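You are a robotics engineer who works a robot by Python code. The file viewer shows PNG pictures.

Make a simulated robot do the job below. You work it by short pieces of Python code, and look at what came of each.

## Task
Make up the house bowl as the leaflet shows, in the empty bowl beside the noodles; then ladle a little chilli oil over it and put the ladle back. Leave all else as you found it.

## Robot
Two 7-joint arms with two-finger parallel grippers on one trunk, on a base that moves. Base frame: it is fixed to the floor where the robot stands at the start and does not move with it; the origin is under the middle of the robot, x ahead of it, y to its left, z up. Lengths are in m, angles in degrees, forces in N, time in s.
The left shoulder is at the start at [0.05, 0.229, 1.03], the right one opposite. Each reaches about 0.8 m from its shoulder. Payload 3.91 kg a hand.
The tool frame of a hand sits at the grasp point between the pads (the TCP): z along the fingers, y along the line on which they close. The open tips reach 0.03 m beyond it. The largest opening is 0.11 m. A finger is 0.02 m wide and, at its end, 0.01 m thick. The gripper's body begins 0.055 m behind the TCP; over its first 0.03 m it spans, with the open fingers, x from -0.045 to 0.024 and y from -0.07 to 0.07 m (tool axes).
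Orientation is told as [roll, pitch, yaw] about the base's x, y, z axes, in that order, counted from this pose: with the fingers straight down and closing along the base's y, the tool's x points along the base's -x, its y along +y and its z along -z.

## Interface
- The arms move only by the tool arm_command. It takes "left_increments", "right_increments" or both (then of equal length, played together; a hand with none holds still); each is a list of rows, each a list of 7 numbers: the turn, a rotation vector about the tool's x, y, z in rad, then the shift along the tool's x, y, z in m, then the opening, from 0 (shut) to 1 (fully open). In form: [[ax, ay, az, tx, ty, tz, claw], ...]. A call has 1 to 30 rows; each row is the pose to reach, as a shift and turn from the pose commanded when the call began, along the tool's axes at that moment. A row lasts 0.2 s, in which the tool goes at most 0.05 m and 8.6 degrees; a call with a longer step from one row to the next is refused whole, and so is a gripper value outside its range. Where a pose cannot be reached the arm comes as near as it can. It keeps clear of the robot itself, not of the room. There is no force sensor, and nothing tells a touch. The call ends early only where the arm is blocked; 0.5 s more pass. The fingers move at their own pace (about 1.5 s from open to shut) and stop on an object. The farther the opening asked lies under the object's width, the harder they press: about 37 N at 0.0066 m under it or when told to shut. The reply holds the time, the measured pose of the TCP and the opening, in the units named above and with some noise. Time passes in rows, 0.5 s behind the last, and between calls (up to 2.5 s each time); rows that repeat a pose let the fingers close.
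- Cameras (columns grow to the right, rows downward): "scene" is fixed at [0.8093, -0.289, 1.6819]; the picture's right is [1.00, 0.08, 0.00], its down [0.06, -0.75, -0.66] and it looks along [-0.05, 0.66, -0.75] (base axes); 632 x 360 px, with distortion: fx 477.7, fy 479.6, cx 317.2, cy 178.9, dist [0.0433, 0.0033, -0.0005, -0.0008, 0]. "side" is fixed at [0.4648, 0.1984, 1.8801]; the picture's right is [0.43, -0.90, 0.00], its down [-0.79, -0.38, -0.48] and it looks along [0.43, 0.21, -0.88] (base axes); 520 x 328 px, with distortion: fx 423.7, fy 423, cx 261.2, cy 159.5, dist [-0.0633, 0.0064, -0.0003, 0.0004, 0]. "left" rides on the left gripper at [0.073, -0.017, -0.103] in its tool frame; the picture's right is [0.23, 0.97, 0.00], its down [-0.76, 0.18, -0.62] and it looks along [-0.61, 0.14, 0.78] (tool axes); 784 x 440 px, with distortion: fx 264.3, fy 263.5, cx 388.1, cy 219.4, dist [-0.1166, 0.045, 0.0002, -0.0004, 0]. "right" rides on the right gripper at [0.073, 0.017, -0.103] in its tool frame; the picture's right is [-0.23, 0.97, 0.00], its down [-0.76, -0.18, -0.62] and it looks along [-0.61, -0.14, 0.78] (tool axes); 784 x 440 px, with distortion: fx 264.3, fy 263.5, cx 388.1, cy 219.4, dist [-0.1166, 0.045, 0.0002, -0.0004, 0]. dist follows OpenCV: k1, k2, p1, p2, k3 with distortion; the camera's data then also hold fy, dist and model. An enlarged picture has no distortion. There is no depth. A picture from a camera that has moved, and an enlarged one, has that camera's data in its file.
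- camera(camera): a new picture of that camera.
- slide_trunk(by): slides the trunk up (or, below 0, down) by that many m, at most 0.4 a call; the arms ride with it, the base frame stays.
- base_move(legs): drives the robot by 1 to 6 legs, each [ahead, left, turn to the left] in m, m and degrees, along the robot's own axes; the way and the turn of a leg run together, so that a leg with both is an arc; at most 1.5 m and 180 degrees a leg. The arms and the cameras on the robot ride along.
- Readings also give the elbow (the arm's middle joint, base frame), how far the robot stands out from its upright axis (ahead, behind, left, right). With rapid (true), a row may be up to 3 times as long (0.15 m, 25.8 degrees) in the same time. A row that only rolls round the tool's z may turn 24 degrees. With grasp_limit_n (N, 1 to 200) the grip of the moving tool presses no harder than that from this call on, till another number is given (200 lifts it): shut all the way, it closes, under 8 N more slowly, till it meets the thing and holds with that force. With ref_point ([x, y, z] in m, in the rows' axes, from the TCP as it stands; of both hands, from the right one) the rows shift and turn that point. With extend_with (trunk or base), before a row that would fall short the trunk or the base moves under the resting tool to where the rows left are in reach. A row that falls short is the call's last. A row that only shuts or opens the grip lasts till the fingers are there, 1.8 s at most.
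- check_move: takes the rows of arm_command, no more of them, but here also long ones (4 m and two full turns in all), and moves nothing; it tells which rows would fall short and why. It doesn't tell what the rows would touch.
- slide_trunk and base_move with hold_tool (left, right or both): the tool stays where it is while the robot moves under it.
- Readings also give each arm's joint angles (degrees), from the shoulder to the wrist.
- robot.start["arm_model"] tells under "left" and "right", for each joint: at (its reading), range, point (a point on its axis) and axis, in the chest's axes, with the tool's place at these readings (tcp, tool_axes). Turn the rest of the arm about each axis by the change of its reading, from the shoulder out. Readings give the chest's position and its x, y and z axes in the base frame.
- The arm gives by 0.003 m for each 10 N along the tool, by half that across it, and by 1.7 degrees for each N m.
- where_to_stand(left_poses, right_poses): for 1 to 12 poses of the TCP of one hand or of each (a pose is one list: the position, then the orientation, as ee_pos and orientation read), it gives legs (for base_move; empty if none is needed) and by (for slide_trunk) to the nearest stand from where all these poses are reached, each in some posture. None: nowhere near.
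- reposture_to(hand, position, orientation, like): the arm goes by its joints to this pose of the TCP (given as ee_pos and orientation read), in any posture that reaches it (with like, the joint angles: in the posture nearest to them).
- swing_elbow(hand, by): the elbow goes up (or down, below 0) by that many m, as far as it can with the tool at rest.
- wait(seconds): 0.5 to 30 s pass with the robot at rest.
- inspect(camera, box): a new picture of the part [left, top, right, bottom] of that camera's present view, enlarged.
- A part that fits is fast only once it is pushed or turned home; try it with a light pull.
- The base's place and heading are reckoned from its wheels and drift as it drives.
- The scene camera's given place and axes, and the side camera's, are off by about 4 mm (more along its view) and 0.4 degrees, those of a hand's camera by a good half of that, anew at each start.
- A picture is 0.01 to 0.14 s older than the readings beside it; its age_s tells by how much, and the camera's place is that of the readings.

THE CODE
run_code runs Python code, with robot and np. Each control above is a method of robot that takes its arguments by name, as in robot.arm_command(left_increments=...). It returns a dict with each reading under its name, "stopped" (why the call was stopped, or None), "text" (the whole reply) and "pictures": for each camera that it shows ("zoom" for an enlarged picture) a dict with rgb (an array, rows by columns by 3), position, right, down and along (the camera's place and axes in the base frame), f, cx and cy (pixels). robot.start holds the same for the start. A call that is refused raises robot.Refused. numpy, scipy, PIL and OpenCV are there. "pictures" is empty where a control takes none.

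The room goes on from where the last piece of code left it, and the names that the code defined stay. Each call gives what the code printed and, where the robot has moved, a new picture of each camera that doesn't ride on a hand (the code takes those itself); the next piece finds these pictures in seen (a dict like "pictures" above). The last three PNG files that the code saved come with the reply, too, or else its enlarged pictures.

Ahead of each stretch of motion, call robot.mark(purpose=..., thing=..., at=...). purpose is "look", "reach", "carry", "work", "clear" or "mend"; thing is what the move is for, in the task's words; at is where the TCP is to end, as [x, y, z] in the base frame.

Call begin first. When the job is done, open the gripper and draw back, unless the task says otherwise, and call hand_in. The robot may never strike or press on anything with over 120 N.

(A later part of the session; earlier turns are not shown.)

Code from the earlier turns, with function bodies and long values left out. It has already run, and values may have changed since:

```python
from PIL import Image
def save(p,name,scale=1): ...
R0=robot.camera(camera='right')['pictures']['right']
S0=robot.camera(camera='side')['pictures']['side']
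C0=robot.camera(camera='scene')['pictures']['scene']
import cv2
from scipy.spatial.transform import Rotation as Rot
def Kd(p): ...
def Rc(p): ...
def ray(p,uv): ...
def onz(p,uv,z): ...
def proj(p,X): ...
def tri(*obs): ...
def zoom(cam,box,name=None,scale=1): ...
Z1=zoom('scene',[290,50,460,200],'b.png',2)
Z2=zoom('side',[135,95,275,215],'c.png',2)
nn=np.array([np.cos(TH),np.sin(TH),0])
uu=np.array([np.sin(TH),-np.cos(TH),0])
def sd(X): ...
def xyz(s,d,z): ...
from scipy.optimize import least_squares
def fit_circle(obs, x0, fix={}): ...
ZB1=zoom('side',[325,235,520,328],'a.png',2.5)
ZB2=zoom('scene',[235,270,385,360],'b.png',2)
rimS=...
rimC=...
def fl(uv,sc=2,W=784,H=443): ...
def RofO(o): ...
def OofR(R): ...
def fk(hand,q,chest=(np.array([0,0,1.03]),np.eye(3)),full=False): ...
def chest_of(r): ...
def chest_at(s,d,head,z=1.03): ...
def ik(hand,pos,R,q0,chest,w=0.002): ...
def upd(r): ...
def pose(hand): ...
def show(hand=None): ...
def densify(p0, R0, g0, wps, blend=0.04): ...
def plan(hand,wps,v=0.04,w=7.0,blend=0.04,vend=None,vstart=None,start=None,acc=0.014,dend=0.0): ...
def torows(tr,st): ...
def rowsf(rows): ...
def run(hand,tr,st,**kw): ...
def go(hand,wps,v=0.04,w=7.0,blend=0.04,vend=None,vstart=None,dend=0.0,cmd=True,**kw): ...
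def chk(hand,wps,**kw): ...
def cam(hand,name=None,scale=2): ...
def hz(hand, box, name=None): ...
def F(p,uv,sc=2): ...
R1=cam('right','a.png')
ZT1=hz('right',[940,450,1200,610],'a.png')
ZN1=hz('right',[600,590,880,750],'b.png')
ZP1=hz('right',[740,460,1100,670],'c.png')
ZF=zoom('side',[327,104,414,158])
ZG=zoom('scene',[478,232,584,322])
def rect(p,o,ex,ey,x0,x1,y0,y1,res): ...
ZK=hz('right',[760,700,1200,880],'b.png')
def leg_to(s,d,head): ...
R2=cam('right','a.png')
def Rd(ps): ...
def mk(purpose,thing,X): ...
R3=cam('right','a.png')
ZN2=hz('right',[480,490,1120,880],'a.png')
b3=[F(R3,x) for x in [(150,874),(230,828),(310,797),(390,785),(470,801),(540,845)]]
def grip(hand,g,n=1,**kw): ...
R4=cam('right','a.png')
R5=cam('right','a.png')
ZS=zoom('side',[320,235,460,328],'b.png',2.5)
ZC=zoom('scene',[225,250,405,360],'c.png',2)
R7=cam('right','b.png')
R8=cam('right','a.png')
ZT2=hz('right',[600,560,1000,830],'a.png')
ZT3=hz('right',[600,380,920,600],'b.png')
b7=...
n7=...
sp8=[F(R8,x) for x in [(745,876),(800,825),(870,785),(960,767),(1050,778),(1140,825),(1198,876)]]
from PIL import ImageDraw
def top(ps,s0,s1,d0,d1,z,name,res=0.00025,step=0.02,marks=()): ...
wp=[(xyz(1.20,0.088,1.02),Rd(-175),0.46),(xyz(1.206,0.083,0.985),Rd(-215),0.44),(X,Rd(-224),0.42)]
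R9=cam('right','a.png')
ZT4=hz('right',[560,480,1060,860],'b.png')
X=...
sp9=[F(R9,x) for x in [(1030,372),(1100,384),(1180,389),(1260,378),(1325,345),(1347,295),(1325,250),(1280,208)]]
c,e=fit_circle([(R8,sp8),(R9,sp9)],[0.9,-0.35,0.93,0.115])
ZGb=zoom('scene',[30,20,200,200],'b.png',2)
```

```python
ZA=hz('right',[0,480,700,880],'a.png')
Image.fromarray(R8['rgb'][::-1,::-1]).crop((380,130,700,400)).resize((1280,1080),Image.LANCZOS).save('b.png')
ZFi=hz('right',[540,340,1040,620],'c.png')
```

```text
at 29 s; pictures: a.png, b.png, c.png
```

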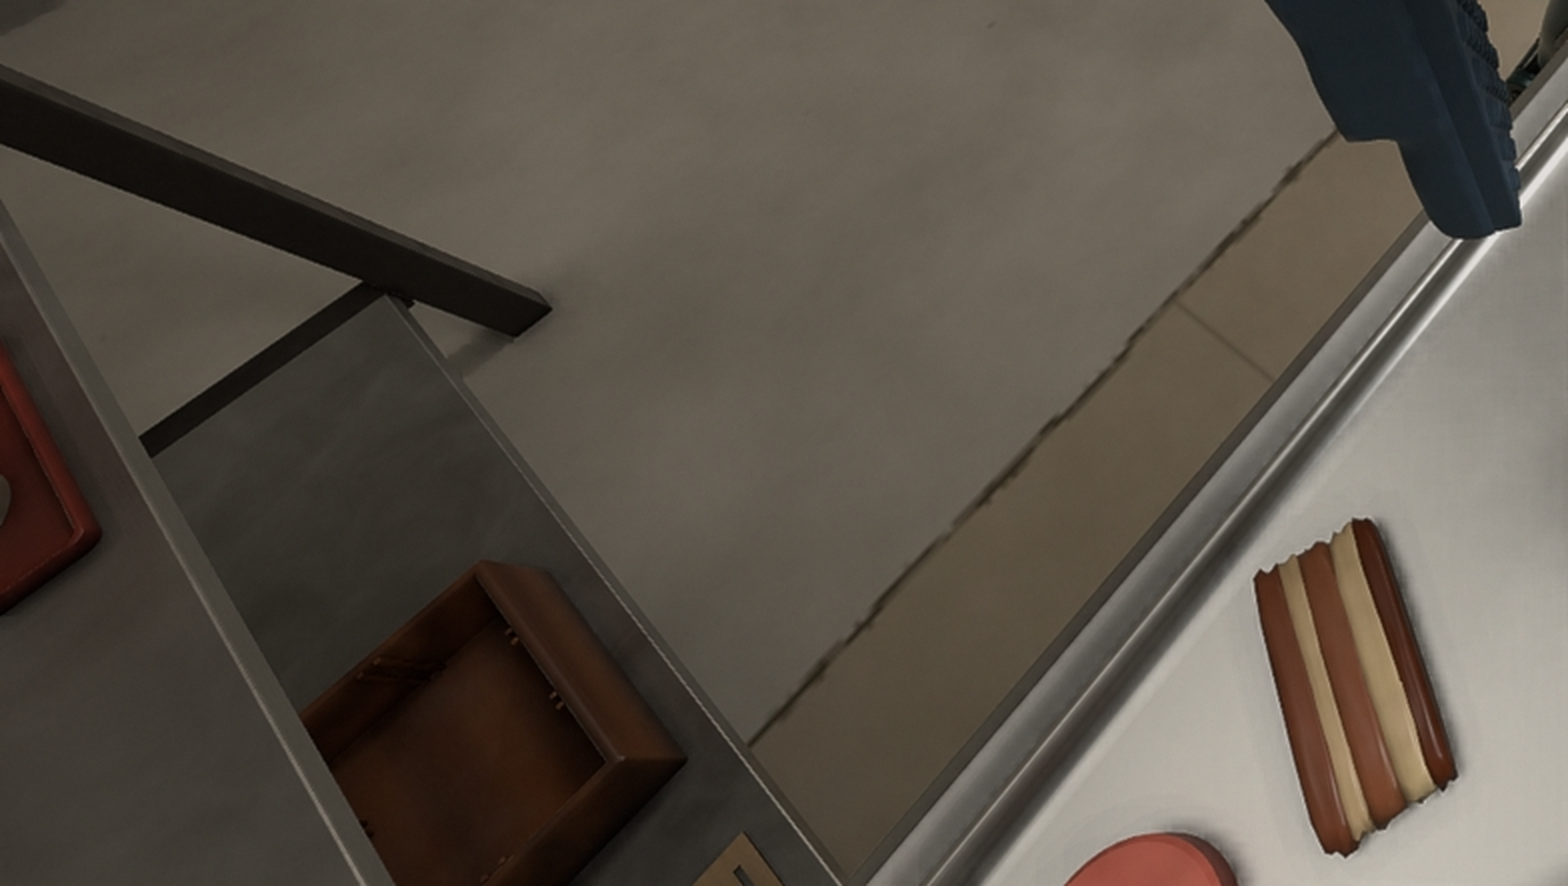

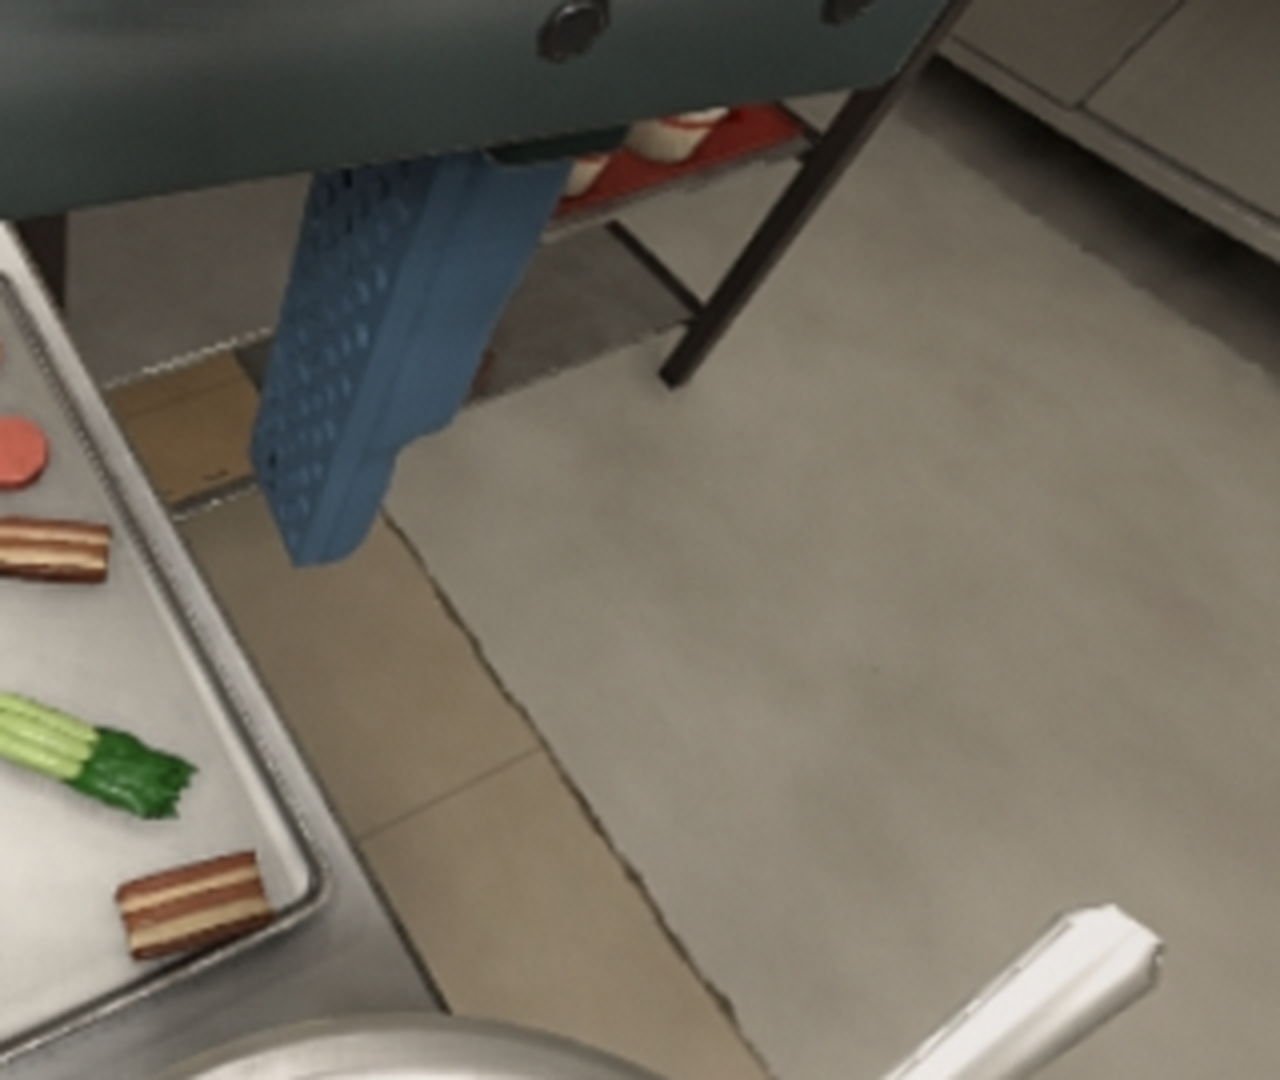

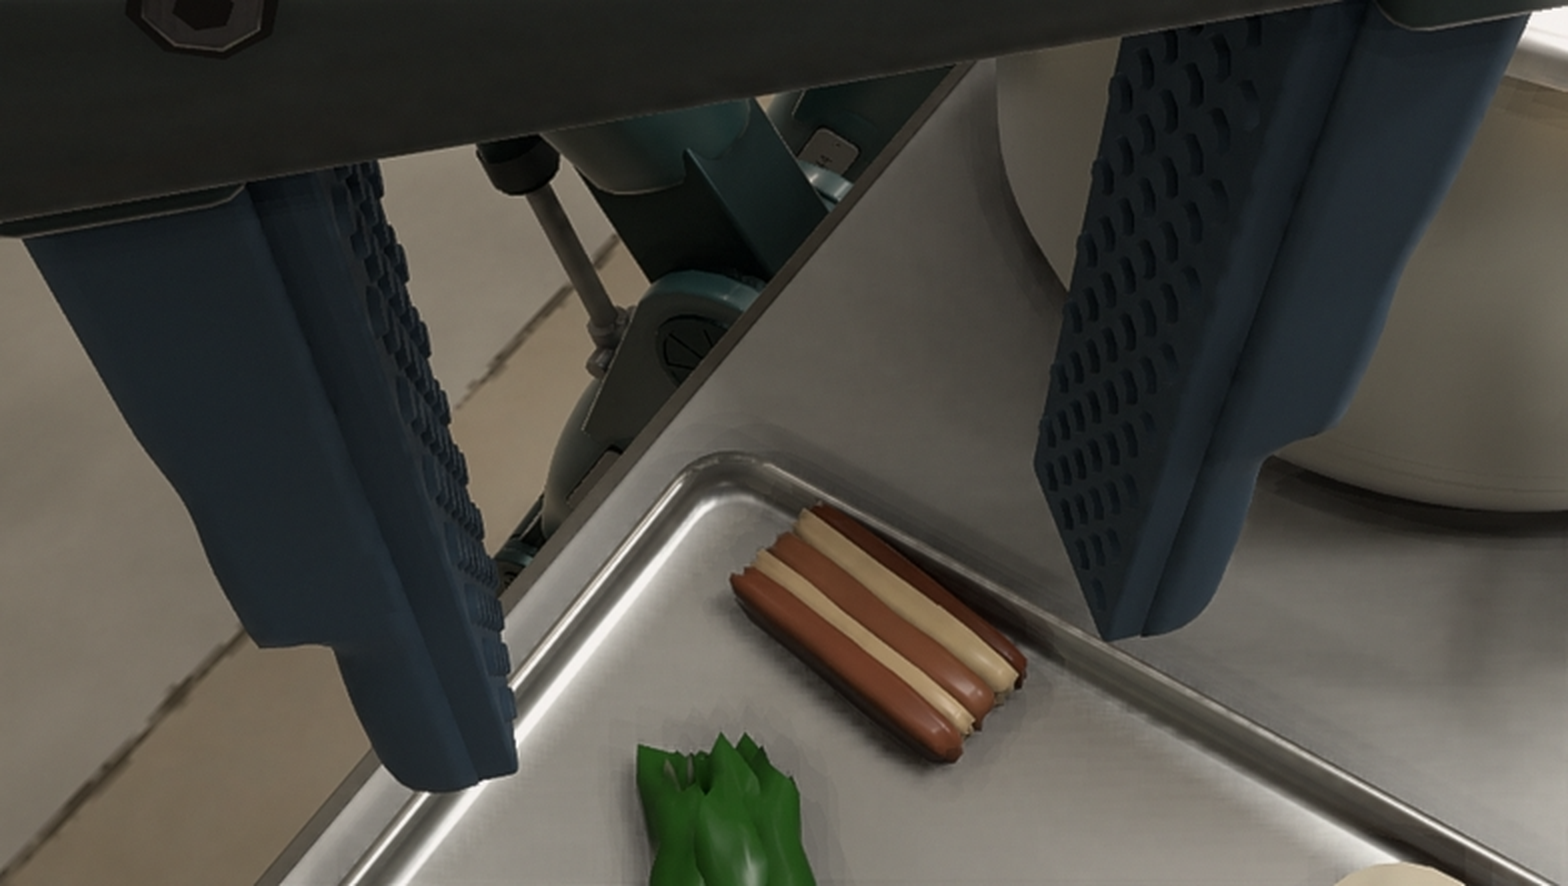

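```python
CAMR_p=np.array([0.073,0.017,-0.103]);
# tool->camera rotation from the start picture
Rt0=RofO(robot.start['right_orientation']);CAMR_R=Rc(R0)@Rt0   # rows: right,down,along in tool axes
CAMR_p=Rt0.T@(np.array(R0['position'])-np.array(robot.start['right_ee_pos']));print(CAMR_R,CAMR_p)
def c8(uv): return F(R8,(760+uv[0]/2,260+uv[1]/2))
G={'R0':[R0],'R1':[R1,ZT1,ZN1,ZP1,ZK],'R2':[R2],'R3':[R3,ZN2],'R4':[R4],'R5':[R5],'R7':[R7],'R8':[R8,ZT2,ZT3],'R9':[R9,ZT4,ZA,ZFi],'side':[S0,ZB1,Z2,ZS,ZF],'scene':[C0,ZB2,Z1,ZC,ZG,ZGb]}
def grp(p):
    for k,v in G.items():
        if any(p is x for x in v): return k
def O(p,uv,sig=None):
    g=grp(p)
    if g=='side': q=np.array(uv)/2.5
    elif g=='scene': q=np.array(uv)/2
    elif g=='R0': q=np.array(uv)
    else: q=np.array(F(p,uv))
    K,d=Kd(p);n=cv2.undistortPointsIter(np.array(q,float).reshape(1,1,2),K,d,None,None,(3,100,1e-9)).ravel()
    return g,p,n,(sig or (0.8 if 'dist' in p else 1.5))/p['f']
PTS={
'junction':([O(ZT2,(1503,238),3),O(ZA,(1173,298),2),O(ZT4,(183,314),3)],0),
'leg':([O(R8,(1096.5,454.5)),O(ZA,(551,308))],0),
'speck':([O(R8,(760+438,260+335)),O(ZA,(991,24))],0),
'g1sl':([O(ZT2,(799,235)),O(ZT4,(715,360)),O(ZT1,(545,537),2.5)],None),
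'g1end':([O(ZT2,(630,178),2.5),O(ZT4,(753,590),2.5)],None),
'g1tip':([O(ZT2,(962,261)),O(ZT4,(634,218)),O(ZT1,(611,637))],None),
'p1a':([O(ZT2,(1076,482),2.5),O(ZT4,(750,58),2.5),O(ZT1,(487,712),3)],None),
'p1b':([O(ZT2,(857,538),2.5),O(ZT4,(897,175),2.5),O(ZT1,(365,606),3)],None),
'p2a':([O(ZT3,(760,627),3),O(ZT4,(440,840),3),O(ZT1,(737,424),3)],None),
'p2b':([O(ZT3,(1000,642),3),O(ZT4,(360,560),3),O(ZT1,(820,525),3)],None),
'egg':([O(ZT2,(480,577)),O(ZT4,(1182,425))],None),
'saus1':([O(ZT3,(715,222)),O(ZT1,(1025,337))],None),
'saus2':([O(ZT3,(804,415)),O(ZT1,(908,405))],None),
'ch1':([O(R2,(428,768)),O(R5,(166,537)),O(R7,(165,528)),O(R1,(425,637)),O(S0,(780,416),0.5),O(C0,(884,485),0.5)],None),
'ch2':([O(R2,(443,768)),O(R5,(207,515)),O(R7,(206,506)),O(R1,(438,635)),O(S0,(796,417),0.5),O(C0,(890,498),0.5)],None),
'ch3':([O(S0,(744,796),0.5),O(C0,(502,562),0.5)],None),
'ch4':([O(S0,(764,798),0.5),O(C0,(504,578),0.5)],None),
'lTL':([O(R2,(308,481)),O(R1,(230,464)),O(S0,(647,94),0.5),O(C0,(1060,157),0.5)],None),
'lTR':([O(R2,(626,444)),O(S0,(1051,138),0.5)],None),
'lBL':([O(R2,(315,727)),O(R1,(288,659)),O(C0,(877,350),0.5)],None),
'corner':([O(S0,(334,765),0.5),O(ZGb,(886,508))],None),
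'n1':([O(ZN2,(762,582)),O(ZN1,(745,555))],None),
'n2':([O(ZN2,(815,732)),O(ZN1,(730,660)),O(R4,(817,787))],None),
'n3':([O(ZN2,(547,632)),O(ZN1,(572,538)),O(R4,(625,720))],None),
'n4':([O(ZN2,(918,92)),O(ZN1,(1102,238))],None),
'n5':([O(ZN2,(490,407)),O(ZN1,(600,378)),O(R4,(586,572))],None),
'n6':([O(ZN2,(775,298),3),O(ZN1,(835,305),3),O(ZS,(680,588),3)],None),
}
PRE=('R0','R1');HG=[k for k in G if k[0]=='R']
def campose(g,p,x):
    pos=np.array(p['position'],float);R=Rc(p)
    if g in('side','scene'):
        k=9 if g=='side' else 15
        return pos+x[k:k+3],Rot.from_rotvec(x[k+3:k+6]).as_matrix()@R
    k=21+6*HG.index(g)
    Rt=R.T@CAMR_R;pos=pos+Rt@x[0:3]+x[k:k+3];R=Rot.from_rotvec(x[3:6]+x[k+3:k+6]).as_matrix()@R
    if g in PRE:   # the working frame is the one read after the drive
        pass
    return pos,R
def towork(g,pos,R,x):
    if g in PRE or g in('side','scene'):
        Q=Rot.from_euler('z',x[8]).as_matrix();c=np.array([0.42,-0.244,0]);return c+Q@(pos-c)+np.array([x[6],x[7],0]),R@Q.T
    return pos,R
NX=21+6*len(HG)
sig=np.r_[[0.0018]*3,[np.radians(0.2)]*3,0.008,0.008,np.radians(0.7),([0.004]*3+[np.radians(0.3)]*3)*2,([0.0005]*3+[np.radians(0.1)]*3)*len(HG)]
TOOLOBS=[O(ZFi,(517,772),3),O(ZFi,(1106,641),3),O(ZFi,(1034,462),3),O(R9,(395,373),.5),O(R9,(1188,256),.5),O(R9,(601,338),.5),O(R9,(1047,273),.5)]
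def solveBA(useTool=True):
    names=list(PTS);X0=[]
    for n_ in names:
        A=np.zeros((3,3));b=np.zeros(3)
        for g,p,n,s in PTS[n_][0]:
            v=Rc(p).T@np.r_[n,1];v/=np.linalg.norm(v);M=np.eye(3)-np.outer(v,v);A+=M;b+=M@np.array(p['position'])
            if PTS[n_][1] is not None: A[2,2]+=1
        X0.append(np.linalg.solve(A,b))
    t0=np.array([0.0232,0.01,0.03,0.024,-0.065,0.055,0.028]);ts=np.array([0.003,0.0007,0.001,0.002,0.02,0.02,0.02])
    def res(z,detail=False):
        x=z[:NX];t=z[NX:NX+7];P=z[NX+7:].reshape(-1,3);out=[x/sig,(t-t0)/ts];cache={}
        for n_,X in zip(names,P):
            rr=[]
            for g,p,n,s in PTS[n_][0]:
                if id(p) not in cache: cache[id(p)]=towork(g,*campose(g,p,x),x)
                pos,R=cache[id(p)];c=R@(X-pos);rr+=list((c[:2]/c[2]-n)/s)
            if PTS[n_][1] is not None: rr.append((X[2]-PTS[n_][1])/0.002)
            if detail: print(n_,sd(X),np.round(rr,1))
            out.append(rr)
        if useTool:
            TP=[(t[1],t[0],t[2]),(t[1],-t[0],t[2]),(-t[1],-t[0],t[2]),(t[3],t[5],t[4]),(t[3],-t[5],t[4]),(t[3],t[6],t[4]),(t[3],-t[6],t[4])]
            R=Rot.from_rotvec(x[3:6]).as_matrix()@CAMR_R
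            for (g,p,n,s),X in zip(TOOLOBS,TP):
                c=R@(np.array(X)-CAMR_p-x[:3]);out.append((c[:2]/c[2]-n)/s)
                if detail: print('tool',np.round(X,4),out[-1].round(1))
        return np.concatenate(out)
    s=least_squares(res,np.r_[np.zeros(NX),t0,np.ravel(X0)],loss='soft_l1',f_scale=2.0,x_scale=0.003)
    res(s.x,True);x=s.x
    print('mount',x[:3],np.degrees(x[3:6]),'odo',x[6:8],np.degrees(x[8]),'side',x[9:12],np.degrees(x[12:15]),'scene',x[15:18],np.degrees(x[18:21]),'cost',s.cost)
    C=np.linalg.inv(s.jac.T@s.jac);k=NX+7+3*names.index('g1sl');print('sd g1',np.sqrt(np.diag(C)[k:k+3]))
    return x
XB0=solveBA(False);XB=solveBA(True)
```

```text
[[-0.227   0.9739  0.0005]
 [-0.762  -0.1772 -0.6229]
 [-0.6065 -0.1417  0.7824]] [ 0.0717  0.0159 -0.1021]
junction [ 1.2331 -0.5226  0.    ] [-0.1 -0.1 -0.  -0.1  0.2 -0.   0. ]
leg [ 1.5641 -1.0326 -0.0001] [ 0.3  0.1 -0.   0.3 -0. ]
speck [ 1.1278 -0.9602 -0.0001] [ 0.2  0.1 -0.1  0.3 -0. ]
g1sl [1.2075 0.0761 0.8145] [ 0.7 -0.5  0.6  0.3 -0.3  0.2]
g1end [1.2369 0.1044 0.8079] [-0.6  0.2 -0.4 -0.2]
g1tip [1.1898 0.0433 0.8095] [-0.3  0.7 -0.3 -0.   0.5 -0.2]
p1a [1.1409 0.043  0.8102] [-0.1  0.2  0.2  0.   0.5 -0.1]
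p1b [1.1497 0.0886 0.8109] [-0.2  0.5 -0.2 -0.   0.7 -0.2]
p2a [1.2947 0.08   0.8106] [-0.4  0.6 -0.5 -0.1  0.2 -0.2]
p2b [1.2724 0.0393 0.81  ] [-0.1 -0.5  0.1 -0.1 -0.4  0.4]
egg [1.1714 0.1598 0.8197] [-0.2  0.  -0.2 -0.1]
saus1 [1.3907 0.0546 0.8133] [ 0.  -0.1 -0.1  0.1]
saus2 [1.3353 0.0552 0.8129] [-0.   0.1  0.1 -0. ]
ch1 [0.4054 0.4521 0.8098] [ 0.9 -0.6 -0.1  0.1 -0.5  0.2 -0.5  0.4 -0.6 -0.6  0.1 -0.8]
ch2 [0.4239 0.4511 0.81  ] [ 0.2 -0.   0.4 -0.3 -0.1 -0.3 -1.   2.4 -0.5  0.6  0.4  0.5]
ch3 [0.4041 0.0331 0.8146] [-0.1 -0.6 -0.4  0.2]
ch4 [0.4232 0.033  0.8165] [-0.  -0.1 -0.   0. ]
lTL [0.2241 0.6688 1.0719] [ 0.2  0.2  0.  -0.2 -0.   0.2  0.2  0. ]
lTR [0.6414 0.6721 1.0664] [-0.3  0.5 -0.2  0.3]
lBL [0.2237 0.5208 0.8124] [ 0.2  0.5 -0.5 -0.4 -0.2 -0.1]
corner [0.005  0.0066 0.8128] [-0.  -0.1 -0.2  0.1]
n1 [0.7375 0.0823 0.8456] [ 0.2 -0.2 -0.3  0.1]
n2 [0.7254 0.0629 0.8443] [ 1.6  0.3 -0.  -0.  -0.9 -0.2]
n3 [0.7092 0.1076 0.8449] [-1.3 -0.6 -0.2 -0.4  1.   0.7]
n4 [0.8391 0.1118 0.846 ] [-0.3  0.6  0.4 -0.4]
n5 [0.729  0.1428 0.8463] [ 0.4 -0.3 -0.1 -0.  -0.3  0.2]
n6 [0.7726 0.1063 0.8704] [ 0.9 -0.1  0.4 -0.7 75.5  0.5]
mount [-0.0044 -0.0002  0.0002] [ 0.0745 -0.0212 -0.4063] odo [0.0009 0.0029] -0.7810585876085118 side [-0.0001  0.0004  0.0013] [0.1774 0.0639 0.2617] scene [-0.0011 -0.0027  0.0039] [-0.0495  0.1176  0.1143] cost 172.16316469936638
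sd g1 [0.0008 0.0008 0.003 ]
junction [ 1.2342 -0.5215  0.    ] [-0.  -0.3  0.1 -0.1  0.2 -0.   0. ]
leg [ 1.5653 -1.0302 -0.0001] [ 0.4 -0.1  0.1  0.3 -0. ]
speck [ 1.1298 -0.9589 -0.0001] [ 0.3 -0.   0.1  0.3 -0. ]
g1sl [1.2078 0.0763 0.812 ] [ 0.7 -0.4  0.5  0.3 -0.3  0. ]
g1end [1.2372 0.1046 0.8051] [-0.6  0.2 -0.4 -0.2]
g1tip [1.19   0.0434 0.8071] [-0.2  0.8 -0.4  0.   0.4 -0.3]
p1a [1.141  0.0431 0.8078] [-0.1  0.3  0.1  0.   0.5 -0.1]
p1b [1.1498 0.0888 0.8086] [-0.2  0.5 -0.2  0.   0.7 -0.2]
p2a [1.2952 0.0803 0.8081] [-0.4  0.7 -0.5 -0.1  0.2 -0.3]
p2b [1.2729 0.0395 0.8075] [-0.  -0.4  0.  -0.1 -0.4  0.3]
egg [1.1713 0.1602 0.8171] [-0.2  0.  -0.1 -0.1]
saus1 [1.3915 0.055  0.8109] [ 0.  -0.1 -0.1  0.1]
saus2 [1.3358 0.0555 0.8105] [-0.   0.1  0.1 -0.1]
ch1 [0.4038 0.453  0.8066] [ 1.  -0.5 -0.2  0.1 -0.6  0.2 -0.5  0.4 -0.6 -0.7  0.2 -0.8]
ch2 [0.4225 0.4521 0.8068] [ 0.3 -0.   0.3 -0.3 -0.1 -0.4 -1.   2.4 -0.4  0.6  0.4  0.4]
ch3 [0.4027 0.0328 0.8116] [-0.1 -0.5 -0.4  0.2]
ch4 [0.4219 0.0326 0.8134] [-0. -0. -0.  0.]
lTL [0.2219 0.6702 1.0694] [ 0.   0.4  0.1 -0.1 -0.1  0.3  0.1  0.1]
lTR [0.6403 0.6733 1.0644] [-0.3  0.5 -0.2  0.3]
lBL [0.2215 0.5219 0.8089] [ 0.2  0.6 -0.4 -0.4 -0.2 -0.1]
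corner [0.0023 0.0061 0.8091] [-0.  -0.2 -0.2  0.1]
n1 [0.7369 0.0819 0.8433] [ 0.3 -0.2 -0.4  0.1]
n2 [0.7247 0.0624 0.8421] [ 1.6  0.2 -0.1  0.  -0.9 -0.2]
n3 [0.7084 0.1072 0.8426] [-1.2 -0.6 -0.1 -0.4  0.9  0.7]
n4 [0.8386 0.1117 0.8437] [-0.2  0.5  0.3 -0.4]
n5 [0.7282 0.1426 0.844 ] [ 0.4 -0.2  0.   0.  -0.3  0.1]
n6 [0.772  0.1061 0.868 ] [ 0.9 -0.1  0.4 -0.7 75.5  0.5]
tool [0.0098 0.0264 0.0295] [ 0.1 -0.2]
tool [ 0.0098 -0.0264  0.0295] [ 0.2 -0.2]
tool [-0.0098 -0.0264  0.0295] [ 0.1 -0.1]
tool [ 0.0237  0.0462 -0.0655] [-0.1 -0.8]
tool [ 0.0237 -0.0462 -0.0655] [0.1 0.6]
tool [ 0.0237  0.0254 -0.0655] [0.  0.2]
tool [ 0.0237 -0.0254 -0.0655] [-0.  0.]
mount [-0.0036  0.0001  0.002 ] [ 0.1113 -0.054  -0.3081] odo [-0.0003  0.0032] -0.8044528334545257 side [-0.0002  0.0009  0.0012] [0.1723 0.1058 0.3002] scene [-0.0008 -0.0025  0.0035] [-0.0182  0.1071  0.1532] cost 174.78327214977892
sd g1 [0.0007 0.0007 0.0019]
at 29 s; pictures: none, as the robot has not moved
```

```python
PTS['n6']=([O(ZN2,(775,298),3),O(ZN1,(835,305),3)],None)
import io,contextlib
with contextlib.redirect_stdout(io.StringIO()) as f_: XB=solveBA(True)
print(f_.getvalue().splitlines()[-2:])
def fix(p,kind='right'):
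    q=dict(p);pos=np.array(p['position'],float);R=Rc(p);x=XB
    if kind in('side','scene'): pos,R=towork(kind,*campose(kind,p,x),x)
    elif kind=='right':
        pos=pos+R.T@CAMR_R@x[:3];R=Rot.from_rotvec(x[3:6]).as_matrix()@R
    q['position']=pos;q['right'],q['down'],q['along']=R;return q
_cam,_hz,_zoom=cam,hz,zoom
def cam(hand,name=None,scale=2): return fix(_cam(hand,name,scale),hand)
def hz(hand,box,name=None): return fix(_hz(hand,box,name),hand)
def zoom(c,box,name=None,scale=1): return fix(_zoom(c,box,name,scale),c)
top([fix(R9),fix(ZT4)],1.08,1.40,-0.02,0.22,0.81,'a.png')
c,e=fit_circle([(fix(R8),sp8),(fix(R9),sp9)],[0.9,-0.35,0.93,0.115]);print('steel pot',sd(c[:3]),c[3],e)
c,e=fit_circle([(fix(R8),sp8),(fix(R9),sp9)],[0.9,-0.35,0.93,0.115],{3:0.117});print('steel pot',sd(c[:3]),c[3],e)
c,e=fit_circle([(fix(R7),b7),(fix(R3),b3),(fix(ZB1,'side'),rimS),(fix(ZB2,'scene'),rimC)],[0.76,0.04,0.895,0.094]);print('bowl',sd(c[:3]),c[3],e)
c,e=fit_circle([(fix(R7),n7)],[0.76,0.04,0.84,0.075],{3:0.0758});print('nest',sd(c[:3]),c[3],e)
# left gripper body in its own axes
pl,Rl=pose('left');Zs=fix(ZGb,'scene')
def onplane(p,uv,o,n):
    a,v=ray(p,uv);return a+v*((o-a)@n)/(v@n)
for uv in [(497,497),(630,463),(478,455),(618,415),(455,400),(605,380),(612,382),(666,368),(630,250),(187,355),(272,400),(605,665),(657,650)]:
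    print(uv,[(Rl.T@(onplane(Zs,np.array(uv)/2,pl+Rl[:,1]*y,Rl[:,1])-pl)).round(3) for y in (-0.055,-0.02)])
```

```text
['mount [-0.0036  0.      0.002 ] [ 0.1173 -0.0551 -0.2922] odo [0.     0.0032] -0.8244284380406631 side [-0.0002  0.0017 -0.0015] [0.0225 0.1765 0.0913] scene [-0.0001 -0.0008  0.0019] [-0.046   0.0261  0.1299] cost 24.031593582244785', 'sd g1 [0.0007 0.0007 0.0019]']
steel pot [0.9872 0.1061 0.922 ] 0.1210951412661348 0.0034866775974031344
steel pot [0.9929 0.1074 0.9245] 0.117 0.004917048473009361
bowl [0.575  0.1143 0.8895] 0.09431800800704974 0.002181694636057732
nest [0.5753 0.112  0.839 ] 0.0758 0.0009316768075234849
(497, 497) [array([ 0.024, -0.055, -0.062]), array([ 0.029, -0.02 , -0.031])]
(630, 463) [array([-0.021, -0.055, -0.061]), array([-0.019, -0.02 , -0.031])]
(478, 455) [array([ 0.024, -0.055, -0.081]), array([ 0.029, -0.02 , -0.052])]
(618, 415) [array([-0.022, -0.055, -0.083]), array([-0.021, -0.02 , -0.054])]
(455, 400) [array([ 0.024, -0.055, -0.106]), array([ 0.029, -0.02 , -0.078])]
(605, 380) [array([-0.022, -0.055, -0.099]), array([-0.021, -0.02 , -0.071])]
(612, 382) [array([-0.024, -0.055, -0.097]), array([-0.023, -0.02 , -0.069])]
(666, 368) [array([-0.042, -0.055, -0.097]), array([-0.042, -0.02 , -0.069])]
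(630, 250) [array([-0.042, -0.055, -0.146]), array([-0.042, -0.02 , -0.122])]
(187, 355) [array([ 0.089, -0.055, -0.146]), array([ 0.098, -0.02 , -0.122])]
(272, 400) [array([ 0.074, -0.055, -0.123]), array([ 0.082, -0.02 , -0.097])]
(605, 665) [array([ 0.012, -0.055,  0.033]), array([ 0.016, -0.02 ,  0.069])]
(657, 650) [array([-0.007, -0.055,  0.033]), array([-0.005, -0.02 ,  0.069])]
at 29 s; pictures: a.png
```

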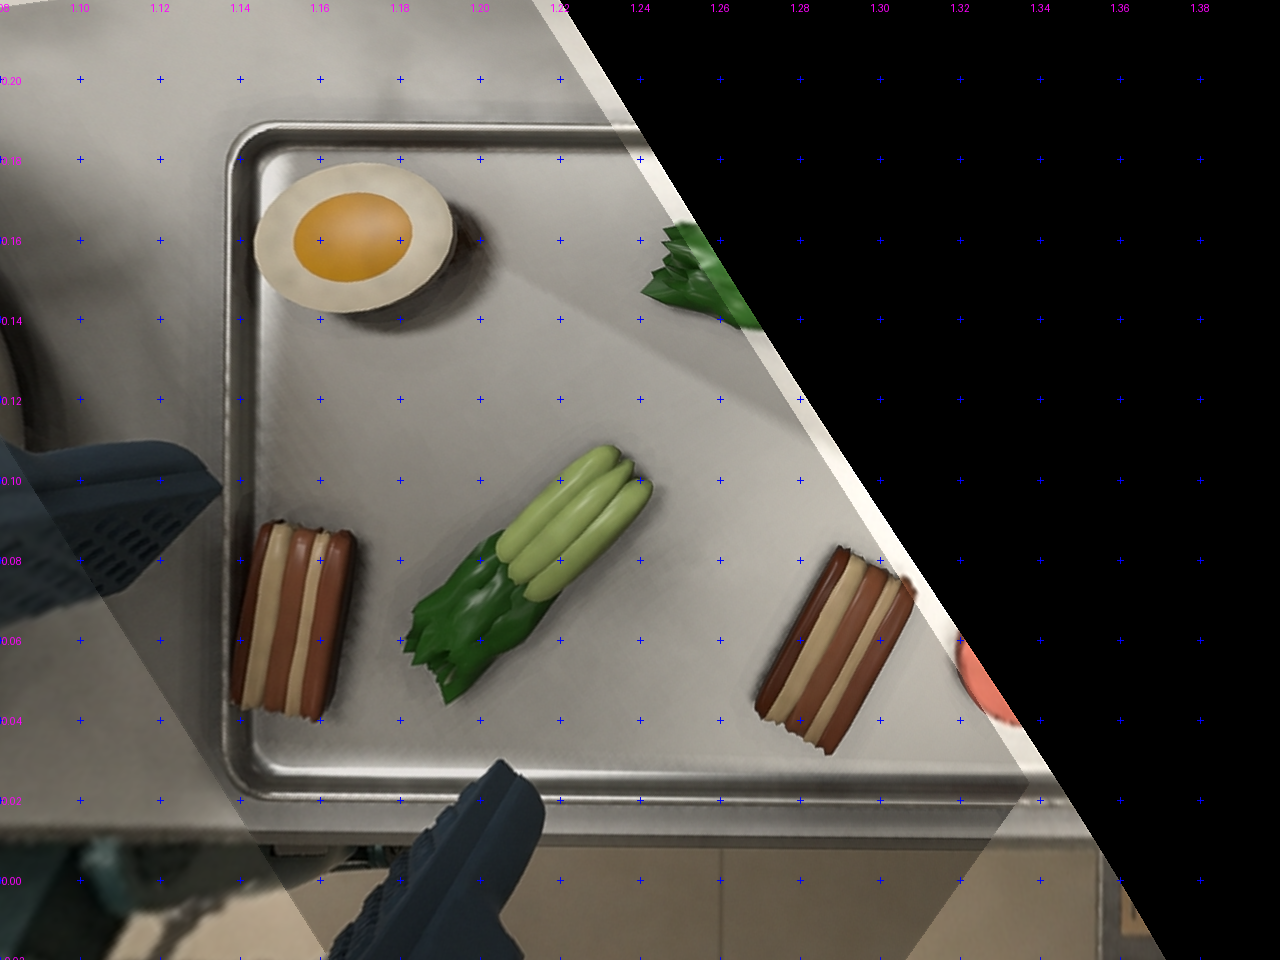

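```python
X=xyz(1.2135,0.0795,0.8345);mk('reach','greens',X)
go('right',[(xyz(1.2135,0.0795,0.89),Rd(-223.3),0.38),(X,Rd(-223.3),0.34)],v=0.03,vend=0.003,dend=0.004);show('right')
R10=cam('right');Z10=hz('right',[580,400,1020,720],'b.png')
grip('right',0.0,grasp_limit_n=8);show('right')
Z11=hz('right',[580,400,1020,720],'a.png')
```

```text
right sd [1.213  0.079  0.8329] xyz [0.9275, -0.5751, 0.8329] o [-0.2, -0.1, 154.2] open 0.0376 q [66.9, 93.3, -97.6, 100.6, -94.6, 59.5, 60.8] elbow [ 1.2733 -0.1729  1.1761]
t 31.2 base [ 0.7441 -0.3056] 26.5 chest z 1.1806
right sd [1.213  0.0789 0.8331] xyz [0.9274, -0.5751, 0.8331] o [-0.2, -0.1, 154.2] open 0.022 q [66.9, 93.3, -97.6, 100.6, -94.6, 59.5, 60.8] elbow [ 1.2733 -0.1729  1.1761]
t 32.7 base [ 0.7441 -0.3056] 26.5 chest z 1.1806
at 33 s; pictures: scene, side, b.png, a.png
```

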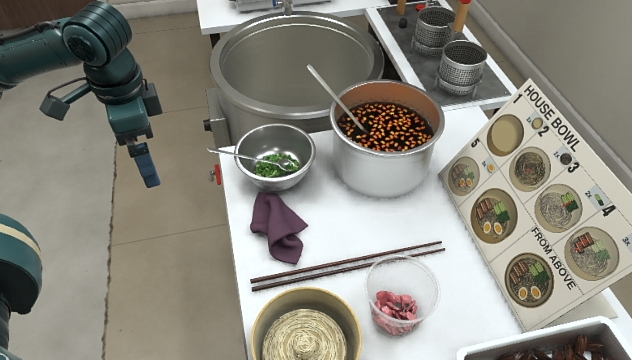

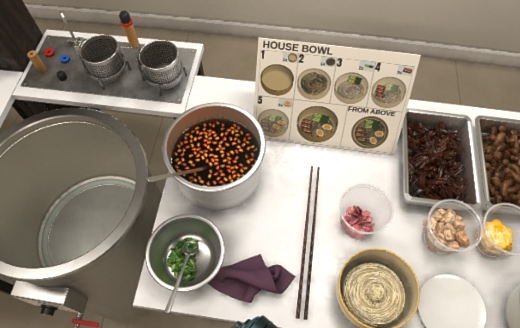

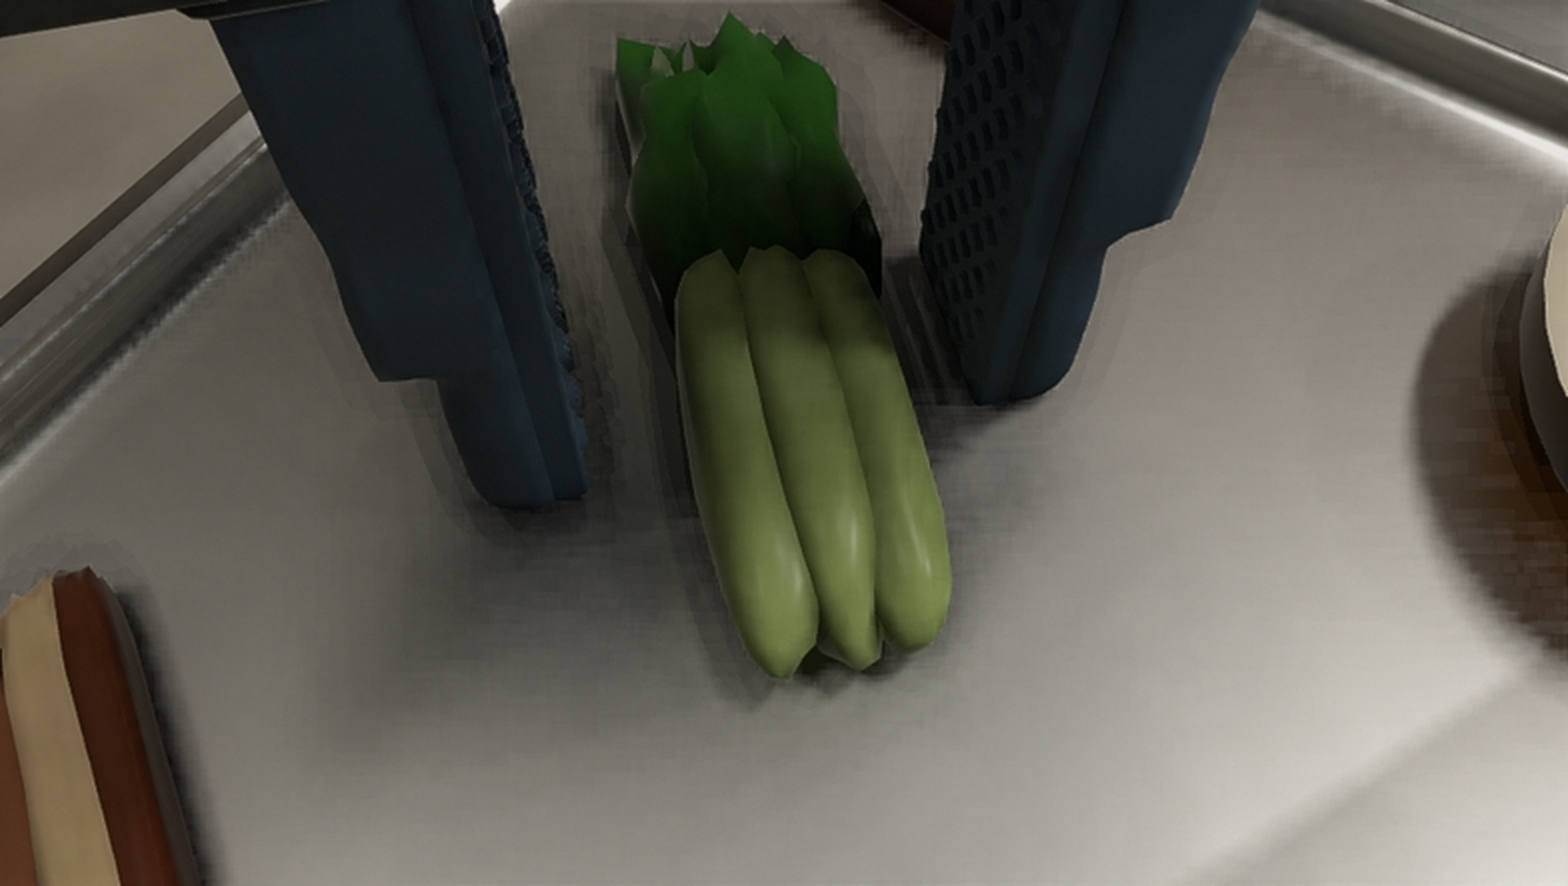

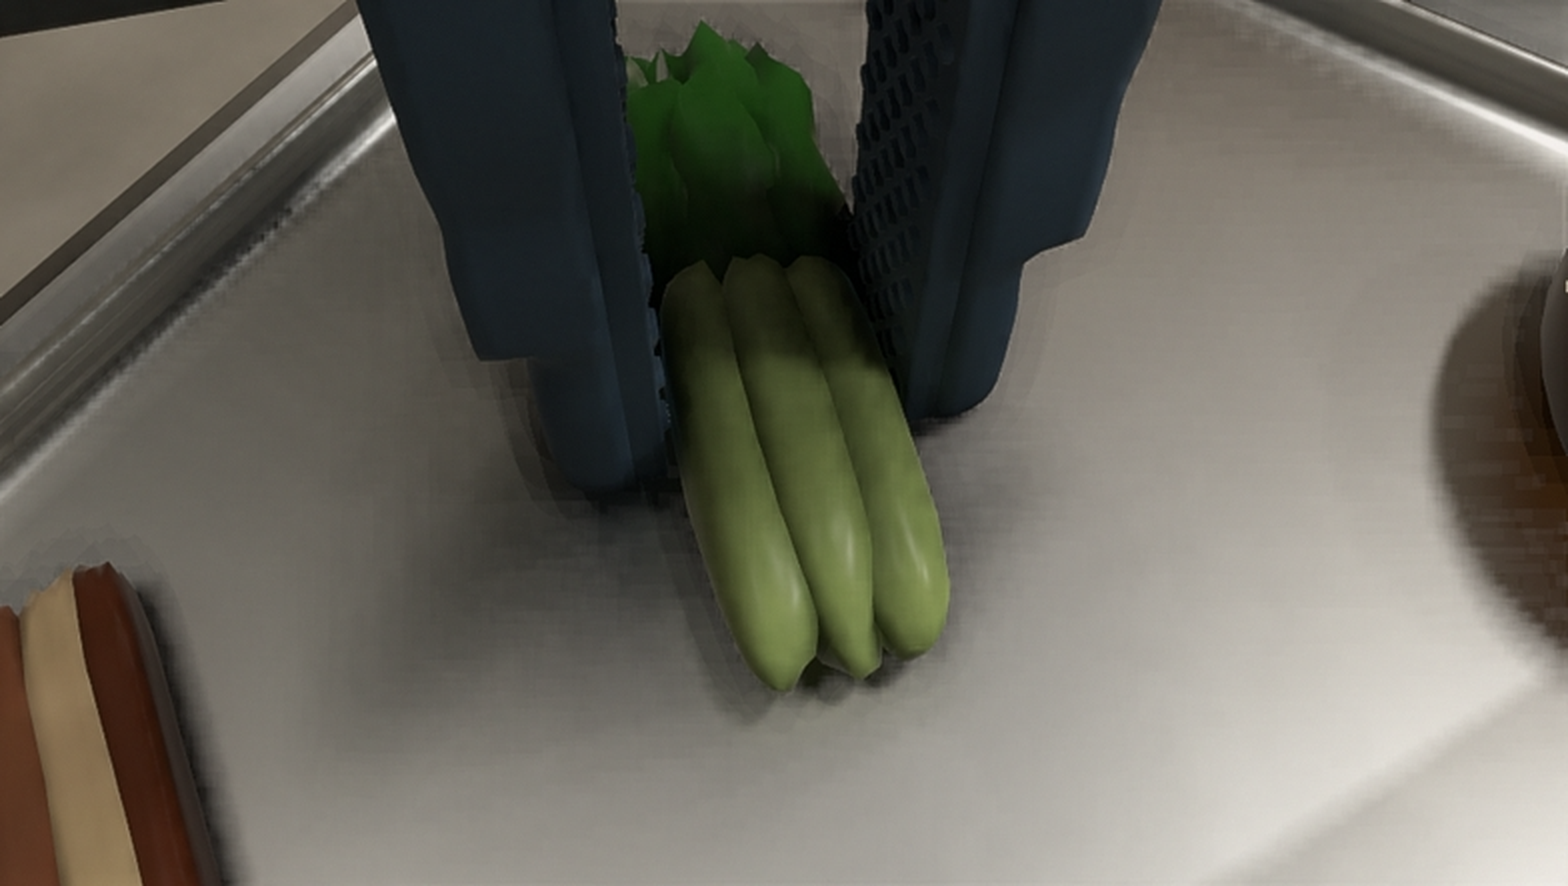

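```python
pr,Rr=pose('right')
for uv in [(565,478),(540,420),(530,358),(482,358),(440,215),(400,120),(358,0),(990,400),(1022,262),(1085,237),(1120,100),(1162,0),(665,480),(912,420)]:
    print(uv,(Rr.T@(onplane(Z11,F(Z11,uv),pr+Rr[:,0]*0.009,Rr[:,0])-pr)).round(4))
fZT4,fZT2=fix(ZT4),fix(ZT2)
for nm,a,b,c in [('sl',(775,247),(715,360),(799,235)),('tip',(617,39),(634,218),(962,261)),('end',(862,668),(753,590),(630,178))]:
    X,e=tri((Z10,F(Z10,a)),(fZT4,F(ZT4,b)),(fZT2,F(ZT2,c)));print(nm,sd(X),e)
NC=np.array([0.5753,0.112])
X=xyz(NC[0]+0.001,NC[1]+0.056,0.95);mk('carry','greens',xyz(NC[0],NC[1]+0.056,0.875))
wp=[(xyz(1.2135,0.0795,0.95),Rd(-223.3),0),(xyz(1.19,0.10,1.03),Rd(-212),0),(xyz(0.95,0.14,1.05),Rd(-160),0),(xyz(0.64,0.165,1.02),Rd(-98),0),(X,Rd(-90),0)]
chk('right',wp)
go('right',wp,v=0.045,w=8,blend=0.06);show('right')
R12=cam('right','a.png')
```

```text
(565, 478) [0.009  0.0222 0.0284]
(540, 420) [0.009  0.0231 0.0152]
(530, 358) [0.009  0.0225 0.0038]
(482, 358) [0.009  0.0263 0.0022]
(440, 215) [ 0.009   0.0259 -0.0189]
(400, 120) [ 0.009   0.0265 -0.0301]
(358, 0) [ 0.009   0.0266 -0.0416]
(990, 400) [ 0.009  -0.0224  0.0322]
(1022, 262) [ 0.009  -0.0218  0.005 ]
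(1085, 237) [ 0.009  -0.0275  0.0029]
(1120, 100) [ 0.009  -0.0266 -0.0168]
(1162, 0) [ 0.009  -0.0275 -0.028 ]
(665, 480) [0.009  0.0125 0.034 ]
(912, 420) [ 0.009  -0.0139  0.0329]
sl [1.2069 0.0763 0.8129] [0.001, 0.0014, 0.0006]
tip [1.1893 0.0433 0.8077] [0.0014, 0.0014, 0.0016]
end [1.2362 0.1048 0.8056] [0.0011, 0.0015, 0.0013]
26 every row is in reach
right sd [0.5758 0.1692 0.9485] xyz [0.8219, 0.0597, 0.9485] o [-0.2, 0.1, -72.4] open 0.022 q [83.7, -7.5, -87.6, 57.5, -96.8, 89.5, -16.2] elbow [0.8578 0.0663 1.1446]
t 37.7 base [ 0.7441 -0.3056] 26.5 chest z 1.1765
at 38 s; pictures: scene, side, a.png
```

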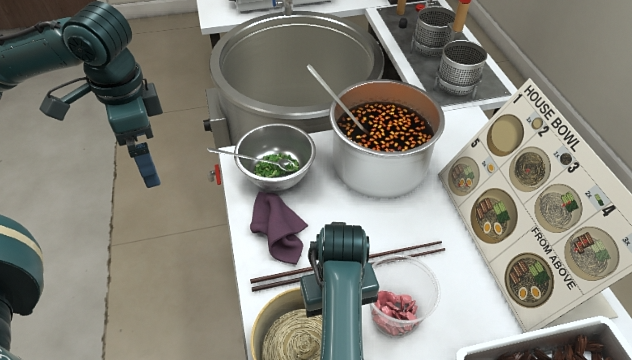

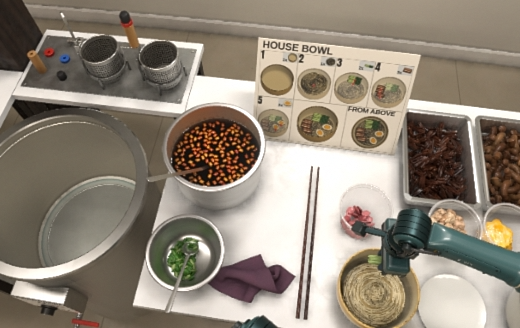

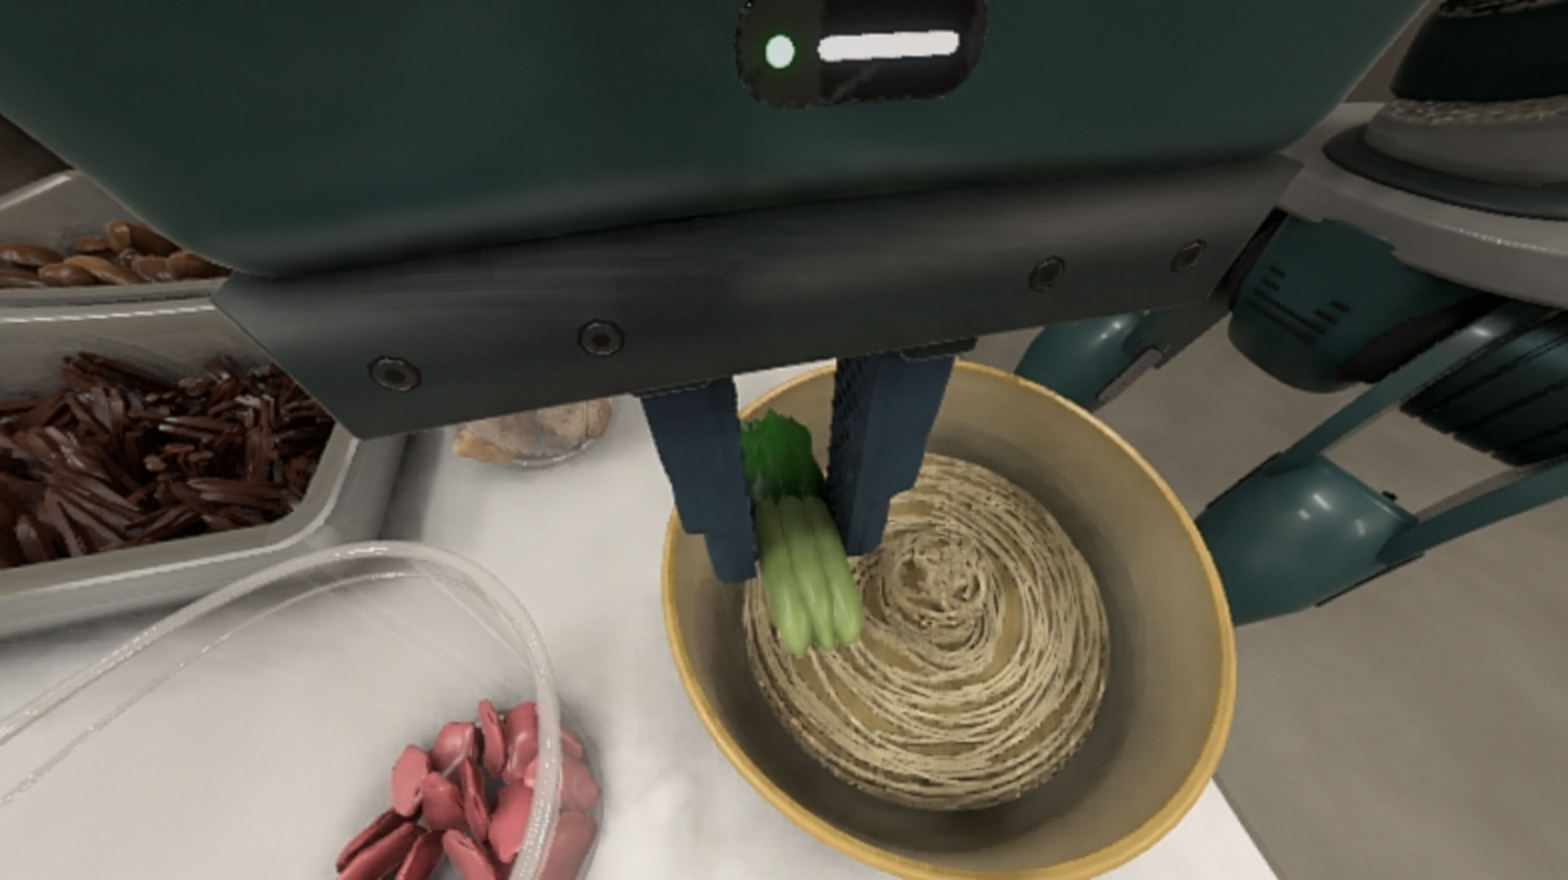

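```python
fR7=fix(R7);fR5=fix(R5)
cup12=[F(R12,x) for x in [(0,725),(120,643),(250,576),(380,541),(470,562),(530,620),(557,700),(561,790),(545,875)]]
cup7=[F(R7,x) for x in [(290,385),(240,420),(225,460),(245,500),(310,519),(390,515),(470,485)]]
cupS=np.array([(915,460),(960,478),(983,520),(965,565),(920,583),(870,560),(850,515),(870,473)])/2.5
cupC=np.array([(800,511),(855,530),(880,580),(860,635),(810,652),(750,625),(729,570),(750,528)])/2
fS0,fC0=fix(S0,'side'),fix(C0,'scene')
c,e=fit_circle([(R12,cup12),(fR7,cup7),(fS0,cupS),(fC0,cupC)],[0.92,0.12,0.92,0.06]);print('cup',sd(c[:3]),c[3],e)
b12=[F(R12,x) for x in [(800,375),(675,510),(662,600),(690,700),(760,800),(850,860),(1080,876),(1170,825),(1225,740),(1237,650),(1215,560),(1160,465),(1080,402),(980,364)]]
c,e=fit_circle([(fR7,b7),(R12,b12)],[0.76,0.04,0.895,0.094]);print('bowl',sd(c[:3]),c[3],e);BC=c
n12=[F(R12,x) for x in [(930,454),(1000,473),(1070,540),(1108,630),(1095,720),(1030,790),(950,808),(860,790),(790,725),(748,650)]]
c,e=fit_circle([(fR7,n7),(R12,n12)],[0.76,0.04,0.84,0.075]);print('nest',sd(c[:3]),c[3],e)
Z12=hz('right',[700,440,1160,830],'a.png')
```

```text
cup [0.5371 0.3009 0.909 ] 0.06748294754113197 0.007638576812764156
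bowl [0.5751 0.1155 0.8875] 0.09536375398117078 0.0025357980571867195
nest [0.575  0.1122 0.8383] 0.07623799336052561 0.0018303010243142376
at 38 s; pictures: a.png
```

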